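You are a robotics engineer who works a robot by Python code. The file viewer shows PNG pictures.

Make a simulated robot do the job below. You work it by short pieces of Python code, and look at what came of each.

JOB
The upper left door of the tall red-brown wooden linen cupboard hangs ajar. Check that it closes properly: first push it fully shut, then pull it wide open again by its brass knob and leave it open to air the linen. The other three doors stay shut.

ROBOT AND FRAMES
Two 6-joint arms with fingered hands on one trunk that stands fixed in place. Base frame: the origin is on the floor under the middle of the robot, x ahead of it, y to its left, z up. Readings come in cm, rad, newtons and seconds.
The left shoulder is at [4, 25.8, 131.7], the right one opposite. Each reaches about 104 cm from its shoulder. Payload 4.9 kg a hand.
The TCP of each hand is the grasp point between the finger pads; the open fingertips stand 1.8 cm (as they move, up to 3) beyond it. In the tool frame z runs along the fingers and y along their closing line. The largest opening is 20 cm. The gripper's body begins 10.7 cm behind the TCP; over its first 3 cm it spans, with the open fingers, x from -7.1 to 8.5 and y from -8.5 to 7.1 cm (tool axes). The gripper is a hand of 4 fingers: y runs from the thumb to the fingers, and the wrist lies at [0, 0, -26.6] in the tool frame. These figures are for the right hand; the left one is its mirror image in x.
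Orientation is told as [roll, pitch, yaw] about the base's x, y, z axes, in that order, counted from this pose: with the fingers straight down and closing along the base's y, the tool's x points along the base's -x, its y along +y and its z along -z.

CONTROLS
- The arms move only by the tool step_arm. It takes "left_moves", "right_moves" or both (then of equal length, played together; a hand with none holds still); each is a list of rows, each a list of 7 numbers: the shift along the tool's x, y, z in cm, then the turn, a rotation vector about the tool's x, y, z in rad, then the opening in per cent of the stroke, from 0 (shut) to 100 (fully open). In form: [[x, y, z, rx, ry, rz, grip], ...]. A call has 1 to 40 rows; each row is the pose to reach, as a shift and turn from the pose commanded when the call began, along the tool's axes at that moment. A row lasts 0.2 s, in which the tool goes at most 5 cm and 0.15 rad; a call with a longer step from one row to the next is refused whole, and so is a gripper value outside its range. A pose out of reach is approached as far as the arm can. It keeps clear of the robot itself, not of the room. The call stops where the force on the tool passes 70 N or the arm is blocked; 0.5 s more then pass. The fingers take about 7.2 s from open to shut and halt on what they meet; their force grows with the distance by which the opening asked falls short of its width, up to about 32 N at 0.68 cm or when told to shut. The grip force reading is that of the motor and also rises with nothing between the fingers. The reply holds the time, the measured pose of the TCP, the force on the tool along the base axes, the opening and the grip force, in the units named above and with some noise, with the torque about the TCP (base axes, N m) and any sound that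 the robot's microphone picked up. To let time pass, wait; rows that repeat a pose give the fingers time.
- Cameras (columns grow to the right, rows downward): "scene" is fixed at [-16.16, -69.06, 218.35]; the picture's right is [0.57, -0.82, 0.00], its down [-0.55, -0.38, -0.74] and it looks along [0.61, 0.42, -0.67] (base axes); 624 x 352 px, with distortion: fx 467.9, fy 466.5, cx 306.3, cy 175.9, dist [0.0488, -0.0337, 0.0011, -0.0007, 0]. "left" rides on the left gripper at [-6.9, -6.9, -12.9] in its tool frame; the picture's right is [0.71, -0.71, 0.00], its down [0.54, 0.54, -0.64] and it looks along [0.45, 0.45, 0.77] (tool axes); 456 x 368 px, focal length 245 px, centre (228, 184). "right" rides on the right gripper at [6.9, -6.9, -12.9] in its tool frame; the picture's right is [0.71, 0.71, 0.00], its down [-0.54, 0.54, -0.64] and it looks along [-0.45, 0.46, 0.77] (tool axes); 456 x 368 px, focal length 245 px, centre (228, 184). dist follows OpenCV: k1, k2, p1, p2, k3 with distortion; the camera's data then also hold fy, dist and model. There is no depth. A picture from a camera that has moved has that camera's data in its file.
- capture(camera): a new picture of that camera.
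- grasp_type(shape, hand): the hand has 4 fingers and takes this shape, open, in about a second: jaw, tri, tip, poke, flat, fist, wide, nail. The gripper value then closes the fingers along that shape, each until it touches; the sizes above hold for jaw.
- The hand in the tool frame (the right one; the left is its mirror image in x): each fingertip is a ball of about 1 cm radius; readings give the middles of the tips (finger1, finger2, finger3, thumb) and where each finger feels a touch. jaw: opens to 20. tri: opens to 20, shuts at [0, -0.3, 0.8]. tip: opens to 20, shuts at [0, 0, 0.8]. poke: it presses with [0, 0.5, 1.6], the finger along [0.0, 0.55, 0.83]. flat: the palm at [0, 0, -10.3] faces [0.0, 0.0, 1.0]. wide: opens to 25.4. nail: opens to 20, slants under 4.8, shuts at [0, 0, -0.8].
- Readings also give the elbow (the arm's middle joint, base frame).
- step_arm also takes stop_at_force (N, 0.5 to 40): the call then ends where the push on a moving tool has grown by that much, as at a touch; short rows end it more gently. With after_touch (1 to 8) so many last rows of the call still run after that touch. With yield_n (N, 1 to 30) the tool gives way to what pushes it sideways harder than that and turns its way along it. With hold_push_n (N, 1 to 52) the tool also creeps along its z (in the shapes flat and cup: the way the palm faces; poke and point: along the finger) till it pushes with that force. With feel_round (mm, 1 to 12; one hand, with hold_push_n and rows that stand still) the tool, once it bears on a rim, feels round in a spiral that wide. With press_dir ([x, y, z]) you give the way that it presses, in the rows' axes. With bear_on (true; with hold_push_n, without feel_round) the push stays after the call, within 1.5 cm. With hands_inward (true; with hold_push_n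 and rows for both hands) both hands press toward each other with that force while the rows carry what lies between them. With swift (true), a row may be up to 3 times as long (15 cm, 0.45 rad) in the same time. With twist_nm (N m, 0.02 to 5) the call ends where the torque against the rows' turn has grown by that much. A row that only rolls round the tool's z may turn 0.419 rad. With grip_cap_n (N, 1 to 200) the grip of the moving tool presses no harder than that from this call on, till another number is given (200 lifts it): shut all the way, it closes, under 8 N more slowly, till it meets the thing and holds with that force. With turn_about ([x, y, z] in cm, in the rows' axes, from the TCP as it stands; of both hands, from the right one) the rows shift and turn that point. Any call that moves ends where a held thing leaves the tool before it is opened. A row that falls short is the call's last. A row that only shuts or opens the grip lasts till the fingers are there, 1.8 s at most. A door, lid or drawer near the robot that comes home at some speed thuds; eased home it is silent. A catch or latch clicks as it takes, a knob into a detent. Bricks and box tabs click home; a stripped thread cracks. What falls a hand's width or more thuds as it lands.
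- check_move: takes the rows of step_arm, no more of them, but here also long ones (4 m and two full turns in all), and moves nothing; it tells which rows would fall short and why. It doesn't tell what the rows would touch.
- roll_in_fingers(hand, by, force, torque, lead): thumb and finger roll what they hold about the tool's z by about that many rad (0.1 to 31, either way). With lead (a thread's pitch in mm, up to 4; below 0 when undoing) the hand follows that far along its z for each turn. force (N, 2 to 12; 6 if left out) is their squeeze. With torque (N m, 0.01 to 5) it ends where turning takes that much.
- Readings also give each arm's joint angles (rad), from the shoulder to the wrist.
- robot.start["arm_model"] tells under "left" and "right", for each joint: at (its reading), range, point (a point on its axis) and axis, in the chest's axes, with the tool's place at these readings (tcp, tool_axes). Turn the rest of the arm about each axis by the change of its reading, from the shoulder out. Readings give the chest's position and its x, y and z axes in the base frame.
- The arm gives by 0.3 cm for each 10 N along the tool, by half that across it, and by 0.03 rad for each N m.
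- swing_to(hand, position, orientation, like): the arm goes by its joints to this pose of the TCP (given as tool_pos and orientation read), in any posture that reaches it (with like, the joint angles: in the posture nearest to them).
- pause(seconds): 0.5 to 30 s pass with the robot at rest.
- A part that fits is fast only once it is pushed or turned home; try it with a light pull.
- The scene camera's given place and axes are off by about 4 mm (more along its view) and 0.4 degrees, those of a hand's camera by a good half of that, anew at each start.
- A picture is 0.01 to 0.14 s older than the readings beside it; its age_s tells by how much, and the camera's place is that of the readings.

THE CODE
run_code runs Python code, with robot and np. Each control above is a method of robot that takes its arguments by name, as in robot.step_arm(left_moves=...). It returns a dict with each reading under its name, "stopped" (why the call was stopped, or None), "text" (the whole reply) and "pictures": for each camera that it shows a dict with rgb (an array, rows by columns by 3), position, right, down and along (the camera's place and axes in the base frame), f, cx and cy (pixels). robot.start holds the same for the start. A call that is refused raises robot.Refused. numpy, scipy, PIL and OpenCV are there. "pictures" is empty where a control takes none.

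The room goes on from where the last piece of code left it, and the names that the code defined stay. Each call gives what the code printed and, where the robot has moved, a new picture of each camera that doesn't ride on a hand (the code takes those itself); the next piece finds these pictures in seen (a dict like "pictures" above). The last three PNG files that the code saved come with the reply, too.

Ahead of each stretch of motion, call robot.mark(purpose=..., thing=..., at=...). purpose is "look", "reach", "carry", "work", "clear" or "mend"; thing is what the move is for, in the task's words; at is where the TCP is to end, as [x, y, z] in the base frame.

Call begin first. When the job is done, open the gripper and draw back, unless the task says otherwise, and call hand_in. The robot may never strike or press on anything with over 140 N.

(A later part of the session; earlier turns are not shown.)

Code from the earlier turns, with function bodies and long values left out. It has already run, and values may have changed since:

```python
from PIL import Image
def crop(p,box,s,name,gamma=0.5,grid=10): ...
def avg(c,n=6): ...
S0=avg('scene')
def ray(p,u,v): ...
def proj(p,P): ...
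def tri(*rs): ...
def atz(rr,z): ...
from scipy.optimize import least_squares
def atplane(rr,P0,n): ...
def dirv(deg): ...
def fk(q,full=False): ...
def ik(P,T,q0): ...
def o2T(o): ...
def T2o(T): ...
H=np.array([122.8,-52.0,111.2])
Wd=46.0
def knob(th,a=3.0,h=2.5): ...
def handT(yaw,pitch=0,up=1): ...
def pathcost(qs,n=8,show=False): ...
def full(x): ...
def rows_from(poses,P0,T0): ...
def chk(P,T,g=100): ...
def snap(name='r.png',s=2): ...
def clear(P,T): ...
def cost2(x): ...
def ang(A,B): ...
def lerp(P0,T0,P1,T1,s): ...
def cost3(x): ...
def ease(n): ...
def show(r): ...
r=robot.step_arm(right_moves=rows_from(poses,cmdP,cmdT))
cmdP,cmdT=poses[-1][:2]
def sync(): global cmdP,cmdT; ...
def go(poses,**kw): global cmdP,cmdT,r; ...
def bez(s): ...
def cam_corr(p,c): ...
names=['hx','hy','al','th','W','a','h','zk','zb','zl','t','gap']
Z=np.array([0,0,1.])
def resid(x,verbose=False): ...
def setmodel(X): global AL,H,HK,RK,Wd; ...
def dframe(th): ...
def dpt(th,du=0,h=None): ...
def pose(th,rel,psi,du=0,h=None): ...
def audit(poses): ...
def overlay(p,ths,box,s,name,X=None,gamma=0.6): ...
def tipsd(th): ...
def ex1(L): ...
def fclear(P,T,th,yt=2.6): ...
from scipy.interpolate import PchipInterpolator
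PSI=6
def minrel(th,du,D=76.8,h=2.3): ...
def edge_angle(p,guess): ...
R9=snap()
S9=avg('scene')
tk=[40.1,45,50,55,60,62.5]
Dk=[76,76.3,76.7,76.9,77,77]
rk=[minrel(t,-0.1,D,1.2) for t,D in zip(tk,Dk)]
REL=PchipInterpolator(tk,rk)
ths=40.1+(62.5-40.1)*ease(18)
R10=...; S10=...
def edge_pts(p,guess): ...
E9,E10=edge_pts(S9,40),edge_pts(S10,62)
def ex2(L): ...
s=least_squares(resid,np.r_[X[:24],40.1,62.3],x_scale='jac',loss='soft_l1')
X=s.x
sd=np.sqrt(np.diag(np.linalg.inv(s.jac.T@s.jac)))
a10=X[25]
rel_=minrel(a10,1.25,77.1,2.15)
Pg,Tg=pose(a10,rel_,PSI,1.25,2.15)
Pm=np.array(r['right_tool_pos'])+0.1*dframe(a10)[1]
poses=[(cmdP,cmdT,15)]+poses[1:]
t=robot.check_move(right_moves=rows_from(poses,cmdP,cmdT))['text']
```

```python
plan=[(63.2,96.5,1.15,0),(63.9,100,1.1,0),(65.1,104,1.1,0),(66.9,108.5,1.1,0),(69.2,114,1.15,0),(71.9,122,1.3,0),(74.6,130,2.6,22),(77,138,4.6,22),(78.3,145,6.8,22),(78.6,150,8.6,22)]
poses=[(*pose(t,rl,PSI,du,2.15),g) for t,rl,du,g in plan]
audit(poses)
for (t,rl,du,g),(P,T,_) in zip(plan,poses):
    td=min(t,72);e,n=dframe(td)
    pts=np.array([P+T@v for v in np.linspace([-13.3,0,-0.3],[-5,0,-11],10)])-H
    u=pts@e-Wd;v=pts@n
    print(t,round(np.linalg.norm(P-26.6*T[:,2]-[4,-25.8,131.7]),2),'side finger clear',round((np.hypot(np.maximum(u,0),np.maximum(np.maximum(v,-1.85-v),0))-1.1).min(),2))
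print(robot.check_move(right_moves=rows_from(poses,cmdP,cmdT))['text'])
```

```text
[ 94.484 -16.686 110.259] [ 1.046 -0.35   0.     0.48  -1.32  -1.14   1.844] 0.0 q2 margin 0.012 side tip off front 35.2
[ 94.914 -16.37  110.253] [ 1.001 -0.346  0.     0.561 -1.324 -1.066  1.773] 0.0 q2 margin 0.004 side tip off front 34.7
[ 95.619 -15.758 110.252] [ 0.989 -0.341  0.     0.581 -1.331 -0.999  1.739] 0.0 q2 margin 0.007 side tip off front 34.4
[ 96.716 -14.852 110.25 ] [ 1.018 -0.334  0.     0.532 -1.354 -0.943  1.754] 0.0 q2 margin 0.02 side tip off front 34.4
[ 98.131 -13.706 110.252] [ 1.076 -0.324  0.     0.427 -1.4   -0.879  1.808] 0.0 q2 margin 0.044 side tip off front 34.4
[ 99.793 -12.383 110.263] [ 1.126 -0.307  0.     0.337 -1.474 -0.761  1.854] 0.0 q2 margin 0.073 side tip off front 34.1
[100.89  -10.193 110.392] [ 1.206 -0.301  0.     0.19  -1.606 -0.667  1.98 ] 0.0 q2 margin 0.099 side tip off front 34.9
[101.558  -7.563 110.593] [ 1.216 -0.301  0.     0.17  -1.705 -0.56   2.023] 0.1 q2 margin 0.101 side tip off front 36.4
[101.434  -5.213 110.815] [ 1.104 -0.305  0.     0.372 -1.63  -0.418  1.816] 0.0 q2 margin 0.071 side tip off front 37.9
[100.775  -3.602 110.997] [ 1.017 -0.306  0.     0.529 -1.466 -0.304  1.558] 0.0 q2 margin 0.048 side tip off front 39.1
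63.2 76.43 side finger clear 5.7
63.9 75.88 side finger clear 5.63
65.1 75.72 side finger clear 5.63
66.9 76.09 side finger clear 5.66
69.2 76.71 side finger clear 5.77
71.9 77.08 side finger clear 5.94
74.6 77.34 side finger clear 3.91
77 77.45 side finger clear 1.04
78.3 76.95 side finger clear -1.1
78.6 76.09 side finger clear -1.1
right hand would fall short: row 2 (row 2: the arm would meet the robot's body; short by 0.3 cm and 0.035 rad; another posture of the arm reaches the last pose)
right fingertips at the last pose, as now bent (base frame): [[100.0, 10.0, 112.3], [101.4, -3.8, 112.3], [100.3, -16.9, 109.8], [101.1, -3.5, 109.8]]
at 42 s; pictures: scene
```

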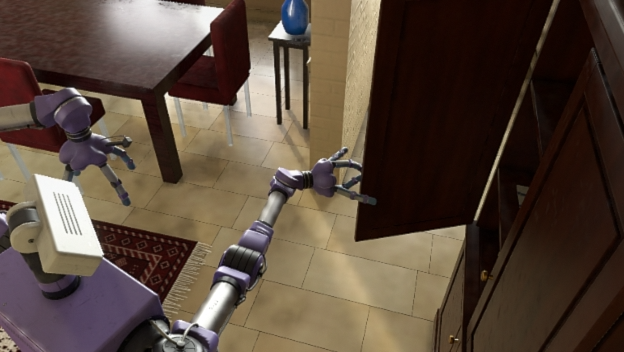

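```python
plan=[(63.2,95.2,1.15,0),(63.9,97.6,1.1,0),(65.1,101.6,1.1,0),(66.9,107,1.1,0),(69.2,114,1.15,0),(71.9,122.3,1.3,0),(74.5,131.5,2.7,22),(76.2,137,4.5,22),(75.6,139.5,6.2,22),(73.6,140,7.6,22)]
poses=[(*pose(t,rl,PSI,du,2.15),g) for t,rl,du,g in plan]
audit(poses);cl=[]
for (t,rl,du,g),(P,T,_) in zip(plan,poses):
    td=min(t,72);e,n=dframe(td)
    pts=np.array([P+T@v for v in np.linspace([-13.3,0,-0.3],[-5,0,-11],10)])-H
    u=pts@e-Wd;v=pts@n
    cl.append(round(float((np.hypot(np.maximum(u,0),np.maximum(np.maximum(v,-1.85-v),0))-1.1).min()),2))
print(cl,[round(float(ang(a[1],b[1])),3) for a,b in zip(poses,poses[1:])])
t=robot.check_move(right_moves=rows_from(poses,cmdP,cmdT))['text'];print(t)
if t.startswith('every row') and min(cl)>0.7:
    robot.mark(purpose='work',thing='brass knob of the upper left door',at=[float(v) for v in poses[-1][0]])
    go(poses);R12=snap();S12=avg('scene');print(edge_angle(S12,73))
```

```text
[ 94.495 -16.672 110.259] [ 1.104 -0.35   0.     0.376 -1.32  -1.182  1.916] 0.0 q2 margin 0.025 side tip off front 35.5
[ 94.934 -16.343 110.254] [ 1.086 -0.347  0.     0.409 -1.329 -1.139  1.885] 0.0 q2 margin 0.023 side tip off front 35.2
[ 95.638 -15.73  110.253] [ 1.064 -0.344  0.     0.448 -1.343 -1.071  1.843] 0.0 q2 margin 0.022 side tip off front 35.0
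[ 96.726 -14.834 110.251] [ 1.065 -0.337  0.     0.446 -1.366 -0.988  1.822] 0.0 q2 margin 0.029 side tip off front 34.7
[ 98.131 -13.706 110.252] [ 1.076 -0.324  0.     0.427 -1.4   -0.879  1.808] 0.0 q2 margin 0.044 side tip off front 34.4
[ 99.792 -12.387 110.262] [ 1.113 -0.306  0.     0.362 -1.465 -0.751  1.833] 0.0 q2 margin 0.071 side tip off front 34.1
[100.757 -10.176 110.401] [ 1.092 -0.298  0.     0.397 -1.503 -0.603  1.783] 0.0 q2 margin 0.074 side tip off front 34.7
[101.007  -7.989 110.583] [ 1.093 -0.305  0.     0.395 -1.541 -0.533  1.783] 0.0 q2 margin 0.068 side tip off front 36.2
[ 99.627  -6.878 110.758] [ 0.958 -0.318  0.     0.635 -1.348 -0.46   1.485] 0.0 q2 margin 0.022 side tip off front 37.2
[ 97.294  -6.718 110.904] [ 0.823 -0.331  0.     0.868 -1.079 -0.421  1.136] 0.0 q2 margin -0.023 side tip off front 37.8
[5.72, 5.65, 5.63, 5.65, 5.77, 5.94, 3.84, 1.77, 1.72, 3.08] [0.03, 0.049, 0.063, 0.082, 0.098, 0.116, 0.067, 0.054, 0.044]
right hand would fall short: row 10 (row 10: the arm would meet the robot's body; short by 1.3 cm and 0.017 rad; no clear posture reaches the last pose from here; it does with the tool turned by [0.035, 0.175, 0.192] rad about the base axes)
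right fingertips at the last pose, as now bent (base frame): [[97.7, 6.9, 112.1], [97.9, -7.0, 112.2], [95.6, -20.0, 109.9], [97.7, -6.7, 109.7]]
at 42 s; pictures: scene
```

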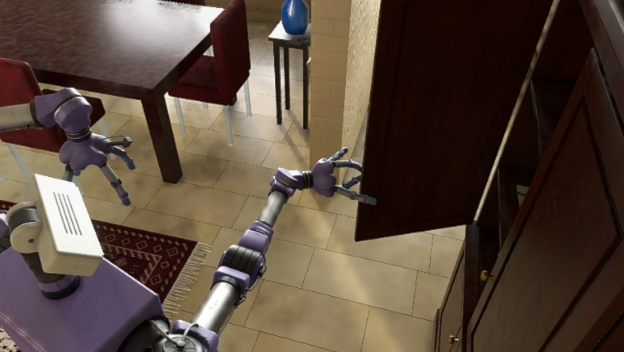

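```python
poses=poses[:8]+[(*pose(75.6,140.5,PSI,6.0,2.15),22)]
t=robot.check_move(right_moves=rows_from(poses,cmdP,cmdT))['text'];print(t)
if t.startswith('every row'):
    robot.mark(purpose='work',thing='brass knob of the upper left door',at=[float(v) for v in poses[-1][0]])
    go(poses);R12=snap();S12=avg('scene');print(edge_angle(S12,73))
```

```text
every row is in reach
right fingertips at the last pose, as now bent (base frame): [[100.5, 6.5, 111.9], [100.4, -7.3, 112.1], [97.7, -20.3, 109.7], [100.1, -7.1, 109.5]]
stopped None t 44.6
right_tool_pos: [99.61, -7.22, 110.58]
right_orientation: [1.5, 0.081, -1.679]
right_wrist_force: [-0.4, -1.0, -0.6]
right_wrist_torque: [0.0, 0.04, 0.02]
right_gripper_width: 4.36
right_gripper_force: 0.0
right_shape: tip
right_fingertips: [[14.34, -0.01, -1.17], [-0.04, 3.22, 0.7], [-14.59, 0.02, -1.25], [0.02, -3.09, 0.74]]
right_joint angles: [0.935, -0.307, 0.0, 0.677, -1.267, -0.424, 1.384]
right_elbow: [34.78, -14.35, 113.46]
right joints allow a turn about the tool's z of: [1.571, -4.363]
err [-0.124 -0.161 -0.156] 0.007631871594088367
(72.58, array([72.2, 72.5, 72.8, 72.7, 72.3, 72.7, 72.5, 73. , 72.8, 72.4, 72.6,
       72.6, 73. , 72.4, 72.6]))
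at 45 s; pictures: scene, r.png
```

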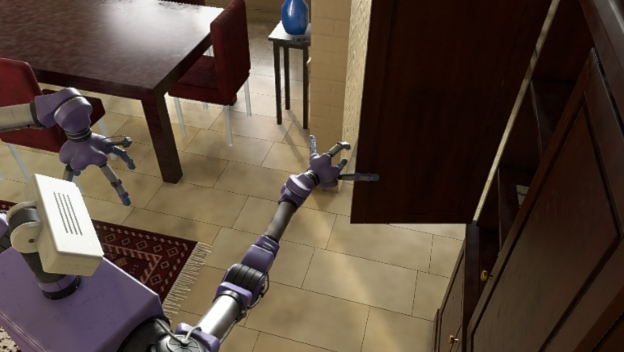

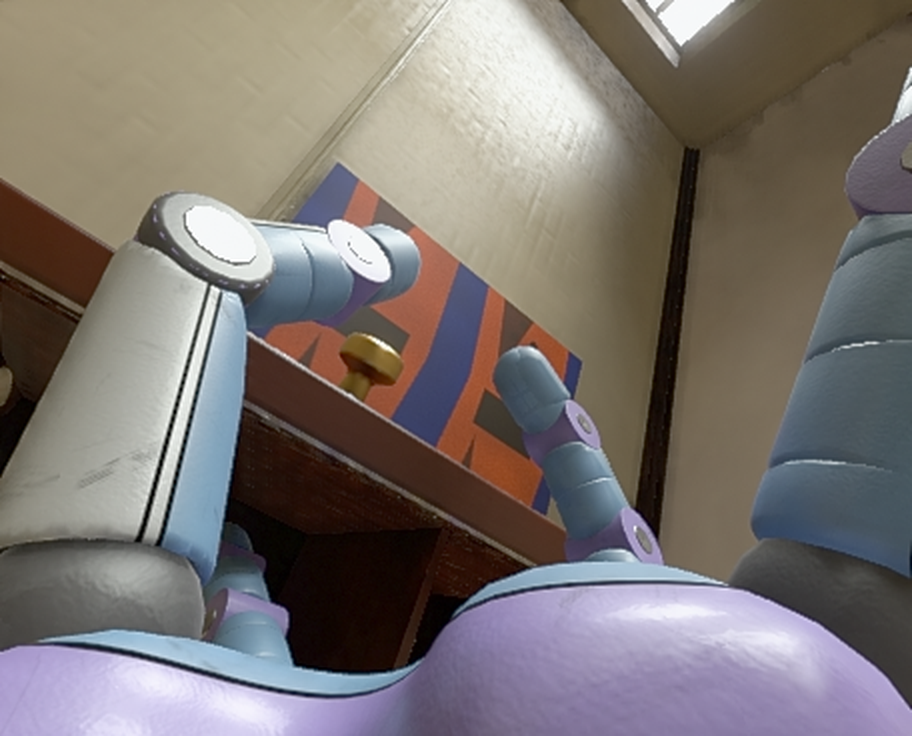

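```python
c=cam_corr(R12,X[18:24])
s=least_squares(lambda t:proj(c,dpt(t[0]))[0]-[185.5,179.5],[73.]);print(s.x,s.fun);a12=s.x[0]
overlay(R12,[(a12,0)],(130,130,250,230),8,'b.png');print(tipsd(a12))
for th in (75,77,78,79,80,81,82):
    print(th,np.linalg.norm(dpt(th,2.2,1.8)-[4,-25.8,131.7]))
```

```text
[73.634] [-0.237 -0.142]
[[17.838 11.658  1.757]
 [ 5.496  3.614  3.673]
 [-3.786 -7.421 -0.548]
 [ 6.192  3.684 -2.599]]
75 101.35438500390758
77 102.86060355154203
78 103.62291700702204
79 104.39088266939216
80 105.1641453572315
81 105.94235613023973
82 106.72517230116559
at 45 s; pictures: b.png
```

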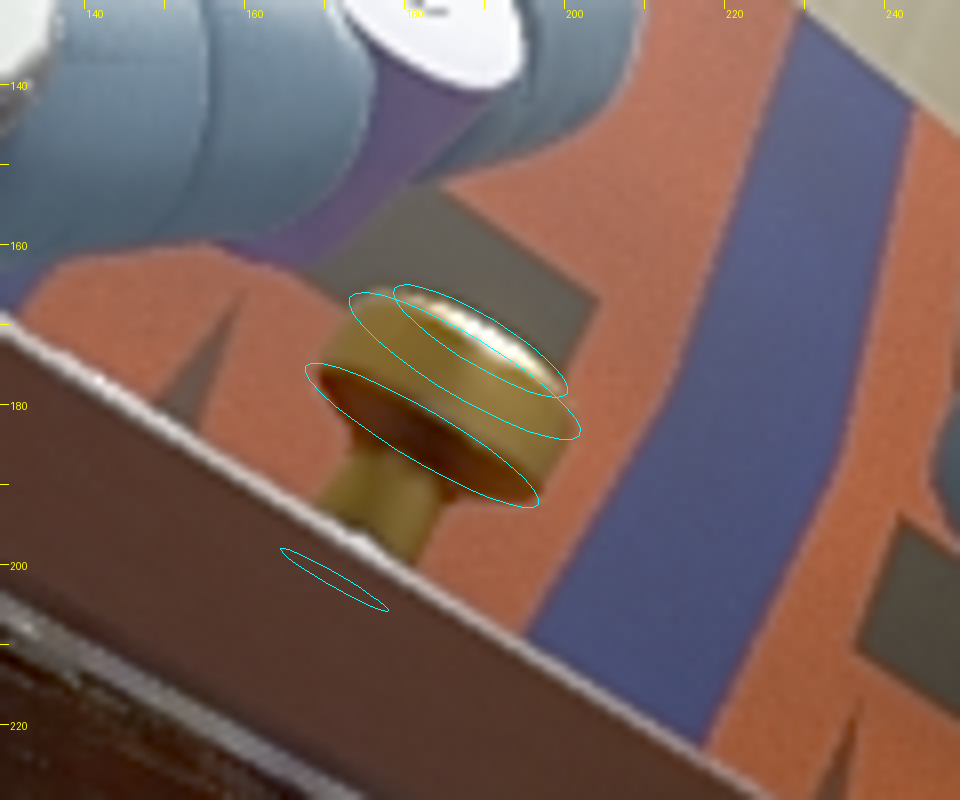

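```python
Pe=np.array([72,-19,113.]);Te=handT(3,10,1);Pw=np.array([89,-7,111.5])
poses=[]
for s_ in ease(20):
    P=(1-s_)**2*cmdP+2*s_*(1-s_)*Pw+s_**2*Pe
    poses.append((P,lerp(cmdP,cmdT,Pe,Te,1-(1-s_)**3.5)[1],100))
audit(poses[:8]+poses[8::3])
cl=[round(float(fclear(P,T,a12,3.5)),1) for P,T,_ in poses];print(cl)
e,n=dframe(a12);sf=[round(float((P+T@[-14.6,0,-1.25]-H)@n),1) for P,T,_ in poses];print(sf)
t=robot.check_move(right_moves=rows_from(poses,cmdP,cmdT))['text'];print(t)
if t.startswith('every row') and min(cl)>1.5 and max(sf)<-4.5:
    robot.mark(purpose='clear',thing='brass knob of the upper left door',at=[float(v) for v in Pe])
    go(poses);R13=snap();S13=avg('scene');print(edge_angle(S13,73))
    a=np.hstack([S0['rgb'][:,330:],S13['rgb'][:,330:]]);im=Image.fromarray((255*(a/255)**.55).astype(np.uint8));im.resize((im.width*3,im.height*3),Image.LANCZOS).save('a.png')
```

```text
[ 99.114  -7.065 110.781] [ 0.909 -0.312  0.     0.729 -1.188 -0.421  1.281] 0.0 q2 margin 0.017 side tip off front 37.0
[ 98.334  -7.101 110.837] [ 0.865 -0.314  0.     0.814 -1.032 -0.42   1.098] 0.0 q2 margin 0.004 side tip off front 37.0
[ 97.402  -7.18  110.905] [ 0.821 -0.317  0.     0.9   -0.869 -0.429  0.913] 0.0 q2 margin -0.01 side tip off front 37.1
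[ 96.326  -7.32  110.985] [ 0.776 -0.32   0.     0.987 -0.713 -0.45   0.742] 0.0 q2 margin -0.024 side tip off front 37.2
[ 95.115  -7.533 111.077] [ 0.73  -0.323  0.     1.073 -0.573 -0.48   0.593] 0.0 q2 margin -0.038 side tip off front 37.3
[ 93.778  -7.831 111.179] [ 0.685 -0.327  0.     1.159 -0.453 -0.517  0.469] 0.0 q2 margin -0.053 side tip off front 37.3
[ 92.327  -8.225 111.292] [ 0.639 -0.331  0.     1.243 -0.353 -0.558  0.369] 0.0 q2 margin -0.068 side tip off front 37.3
[ 90.776  -8.719 111.415] [ 0.594 -0.336  0.     1.327 -0.27  -0.6    0.288] 0.0 q2 margin -0.083 side tip off front 37.3
[ 89.139  -9.317 111.546] [ 0.548 -0.34   0.     1.409 -0.2   -0.642  0.223] 0.0 q2 margin -0.099 side tip off front 37.2
[ 83.898 -11.681 111.976] [ 0.411 -0.349  0.     1.644 -0.042 -0.76   0.09 ] 0.0 q2 margin -0.141 side tip off front 36.5
[ 78.648 -14.623 112.421] [ 0.286 -0.341  0.     1.851  0.076 -0.86   0.022] 0.0 q2 margin -0.162 side tip off front 35.4
[ 74.15  -17.513 112.811] [ 0.186 -0.303  0.     2.014  0.17  -0.938  0.01 ] 0.0 q2 margin -0.148 side tip off front 34.1
[3.1, 3.0, 3.0, 3.2, 3.5, 4.1, 4.6, 5.4, 6.5, 7.8, 9.0, 9.0, 9.0, 9.0, 9.0, 9.0, 9.0, 9.0, 9.0, 9.0]
[-7.7, -8.1, -8.7, -9.5, -10.4, -11.5, -12.7, -14.2, -15.7, -17.4, -19.3, -21.2, -23.1, -25.1, -27.1, -29.0, -30.8, -32.4, -33.9, -35.0]
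right hand would fall short: row 3, 4, 5, 6, 7, 8, 9, 10, 11, 12, 13, 14, 15, 16, 17, 18, 19, 20 (row 3: the arm would meet the robot's body; short by 0.6 cm and 0.017 rad; no clear posture reaches the last pose from here; it does with the tool turned by [0.017, 0.192, 0.175] rad about the base axes)
right fingertips at the last pose, as now bent (base frame): [[69.8, -4.9, 113.3], [73.2, -19.1, 116.1], [71.4, -33.8, 113.3], [72.0, -19.2, 109.9]]
at 45 s; pictures: scene
```

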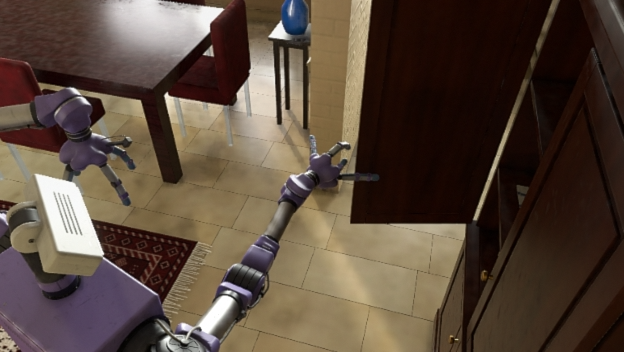

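```python
Pe=np.array([75,-24,116.]);Te=handT(7,10,1);Pw=np.array([89,-9.5,114])
poses=[]
for s_ in ease(20):
    P=(1-s_)**2*cmdP+2*s_*(1-s_)*Pw+s_**2*Pe
    poses.append((P,lerp(cmdP,cmdT,Pe,Te,1-(1-s_)**3.5)[1],100))
audit(poses[:8]+poses[8::3])
cl=[round(float(fclear(P,T,a12,3.5)),1) for P,T,_ in poses];print(cl)
e,n=dframe(a12);sf=[round(float((P+T@[-14.6,0,-1.25]-H)@n),1) for P,T,_ in poses];print(sf)
t=robot.check_move(right_moves=rows_from(poses,cmdP,cmdT))['text'];print(t)
if t.startswith('every row') and min(cl)>1.5 and max(sf)<-4.5:
    robot.mark(purpose='clear',thing='brass knob of the upper left door',at=[float(v) for v in Pe])
    go(poses);R13=snap();S13=avg('scene');print(edge_angle(S13,73))
    a=np.hstack([S0['rgb'][:,330:],S13['rgb'][:,330:]]);im=Image.fromarray((255*(a/255)**.55).astype(np.uint8));im.resize((im.width*3,im.height*3),Image.LANCZOS).save('a.png')
```

```text
[ 99.116  -7.209 110.922] [ 0.904 -0.308  0.     0.742 -1.157 -0.413  1.245] 0.0 q2 margin 0.019 side tip off front 36.8
[ 98.346  -7.421 111.149] [ 0.858 -0.306  0.     0.836 -0.96  -0.407  1.02 ] 0.0 q2 margin 0.01 side tip off front 36.6
[ 97.435  -7.707 111.41 ] [ 0.813 -0.303  0.     0.93  -0.752 -0.419  0.795] 0.0 q2 margin 0.002 side tip off front 36.5
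[ 96.395  -8.08  111.699] [ 0.77  -0.299  0.     1.021 -0.556 -0.447  0.595] 0.0 q2 margin -0.004 side tip off front 36.3
[ 95.238  -8.548 112.01 ] [ 0.729 -0.294  0.     1.11  -0.387 -0.489  0.433] 0.0 q2 margin -0.009 side tip off front 36.0
[ 93.978  -9.121 112.336] [ 0.689 -0.288  0.     1.196 -0.248 -0.539  0.308] 0.0 q2 margin -0.012 side tip off front 35.8
[ 92.627  -9.804 112.672] [ 0.651 -0.281  0.     1.278 -0.136 -0.594  0.217] 0.0 q2 margin -0.015 side tip off front 35.4
[ 91.2   -10.599 113.012] [ 0.613 -0.273  0.     1.359 -0.045 -0.65   0.152] 0.0 q2 margin -0.015 side tip off front 35.1
[ 89.713 -11.505 113.351] [ 0.576 -0.262  0.     1.436  0.03  -0.705  0.108] 0.0 q2 margin -0.014 side tip off front 34.6
[ 85.066 -14.801 114.317] [ 0.472 -0.216  0.     1.652  0.197 -0.854  0.054] 0.0 q2 margin 0.007 side tip off front 32.9
[ 80.553 -18.607 115.135] [ 0.38  -0.135  0.     1.834  0.322 -0.967  0.078] 0.0 q2 margin 0.067 side tip off front 30.7
[ 76.779 -22.193 115.739] [ 0.306 -0.017  0.     1.969  0.423 -1.036  0.149] 0.0 q2 margin 0.166 side tip off front 28.5
[2.9, 2.7, 2.5, 2.5, 2.7, 2.9, 3.3, 4.1, 5.3, 6.7, 8.2, 9.0, 9.0, 9.0, 9.0, 9.0, 9.0, 9.0, 9.0, 9.0]
[-7.7, -8.2, -8.8, -9.5, -10.5, -11.6, -12.8, -14.2, -15.8, -17.5, -19.3, -21.2, -23.1, -25.1, -27.0, -28.8, -30.6, -32.1, -33.5, -34.6]
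right hand would fall short: row 5, 6, 7, 8, 9, 10, 11, 12, 13, 14, 15, 16, 17, 18, 19, 20 (row 5: the arm would meet the robot's body; short by 1.4 cm and 0.035 rad; another posture of the arm reaches the last pose)
right fingertips at the last pose, as now bent (base frame): [[71.9, -10.0, 116.3], [76.2, -24.0, 119.1], [75.4, -38.8, 116.3], [75.1, -24.1, 112.9]]
at 45 s; pictures: scene
```

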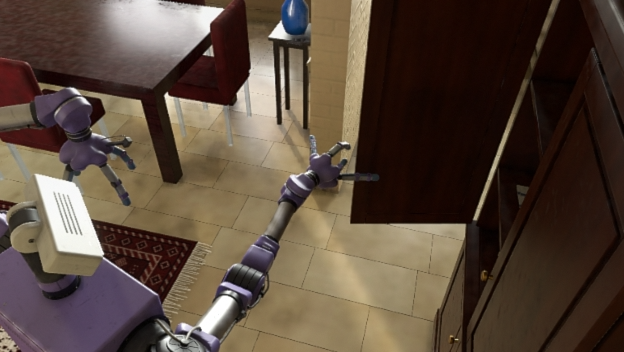

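```python
Pe=np.array([75,-24,119.]);Te=handT(12,12,1);Pw=np.array([89,-10,116.5])
poses=[]
for s_ in ease(20):
    P=(1-s_)**2*cmdP+2*s_*(1-s_)*Pw+s_**2*Pe
    poses.append((P,lerp(cmdP,cmdT,Pe,Te,1-(1-s_)**3.5)[1],100))
cl=[round(float(fclear(P,T,a12,3.5)),1) for P,T,_ in poses];print(cl)
e,n=dframe(a12);sf=[round(float((P+T@[-14.6,0,-1.25]-H)@n),1) for P,T,_ in poses];print(sf)
t=robot.check_move(right_moves=rows_from(poses,cmdP,cmdT))['text'];print(t)
if t.startswith('every row') and min(cl)>1.5 and max(sf)<-4.5:
    robot.mark(purpose='clear',thing='brass knob of the upper left door',at=[float(v) for v in Pe])
    go(poses);R13=snap();S13=avg('scene');print(edge_angle(S13,73))
    a=np.hstack([S0['rgb'][:,330:],S13['rgb'][:,330:]]);im=Image.fromarray((255*(a/255)**.55).astype(np.uint8));im.resize((im.width*3,im.height*3),Image.LANCZOS).save('a.png')
```

```text
[2.9, 2.7, 2.5, 2.4, 2.5, 2.8, 3.2, 4.0, 5.2, 6.6, 8.2, 9.0, 9.0, 9.0, 9.0, 9.0, 9.0, 9.0, 9.0, 9.0]
[-7.6, -8.0, -8.5, -9.2, -10.0, -11.0, -12.2, -13.5, -15.0, -16.6, -18.4, -20.3, -22.2, -24.1, -26.0, -27.8, -29.5, -31.1, -32.4, -33.5]
every row is in reach
right fingertips at the last pose, as now bent (base frame): [[70.7, -10.3, 119.4], [76.3, -23.9, 122.0], [76.7, -38.7, 119.3], [75.0, -24.1, 115.9]]
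stopped None t 49.0
right_tool_pos: [74.96, -24.21, 119.19]
right_orientation: [1.358, 0.0, -1.355]
right_wrist_force: [-0.3, -0.5, -0.8]
right_wrist_torque: [-0.04, 0.02, 0.0]
right_gripper_width: 19.95
right_gripper_force: 0.1
right_shape: tip
right_fingertips: [[14.38, 0.01, -1.03], [-0.02, 11.03, 0.81], [-14.59, 0.02, -1.25], [0.01, -11.01, 0.81]]
right_joint angles: [0.351, 0.173, 0.0, 2.033, 0.686, -1.201, 0.244]
right_elbow: [19.59, -32.26, 98.31]
right joints allow a turn about the tool's z of: [2.618, -3.142]
err [-0.04 -0.21  0.19] 0.007188692242979779
(72.57, array([72.5, 72.7, 72.4, 72. , 72.5, 72.9, 72.8, 72.4, 72.6, 72.6, 73. ,
       72.4, 72.6]))
at 49 s; pictures: scene, r.png, a.png
```

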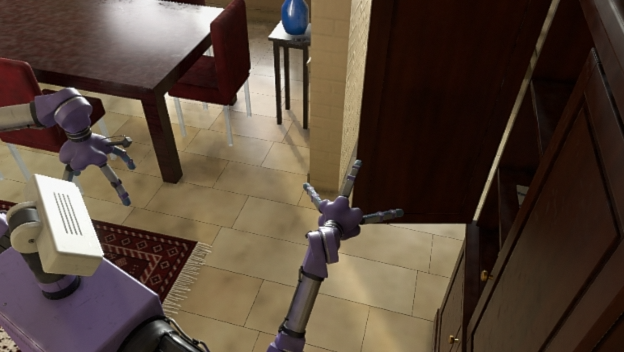

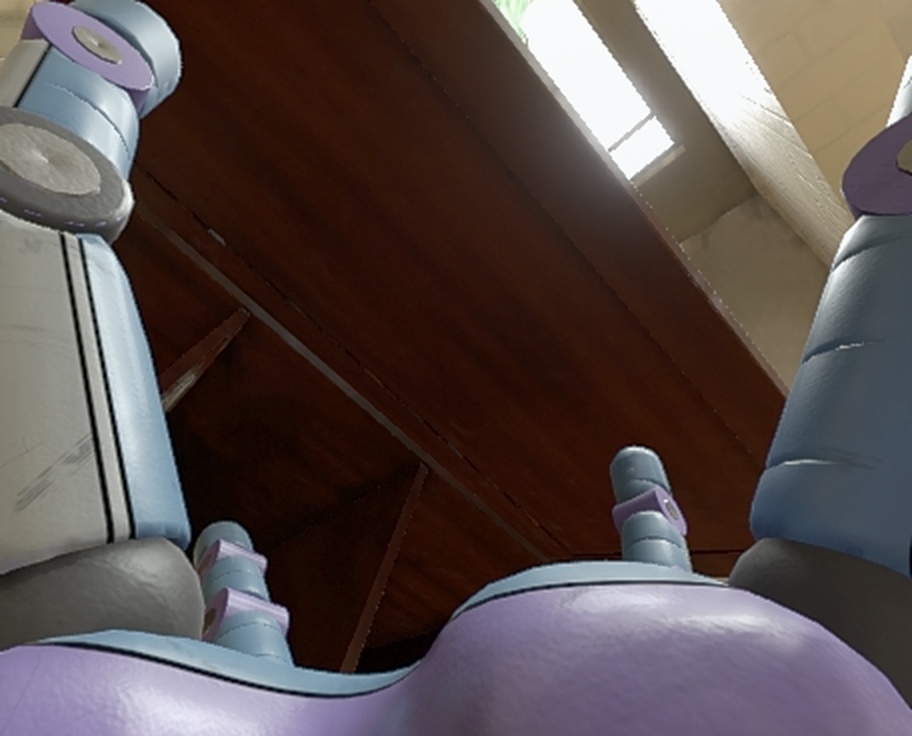

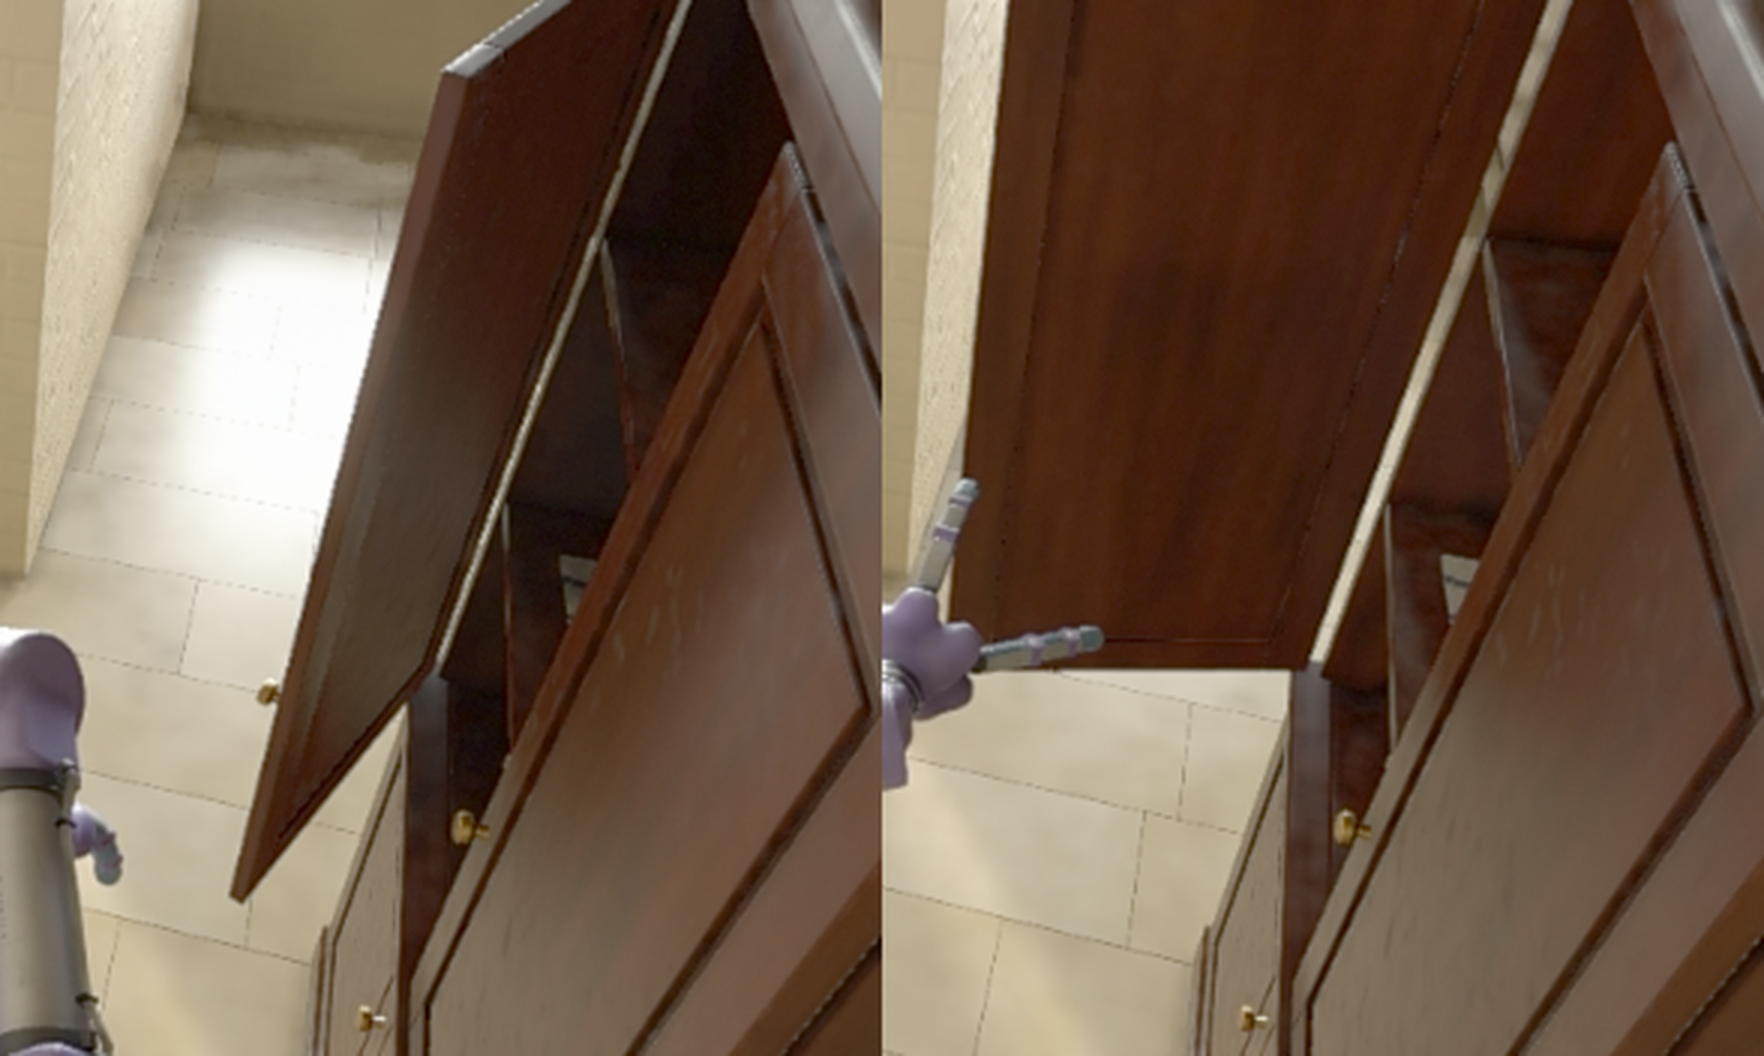

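Request:
hand_in()

```text
Handed in.
```

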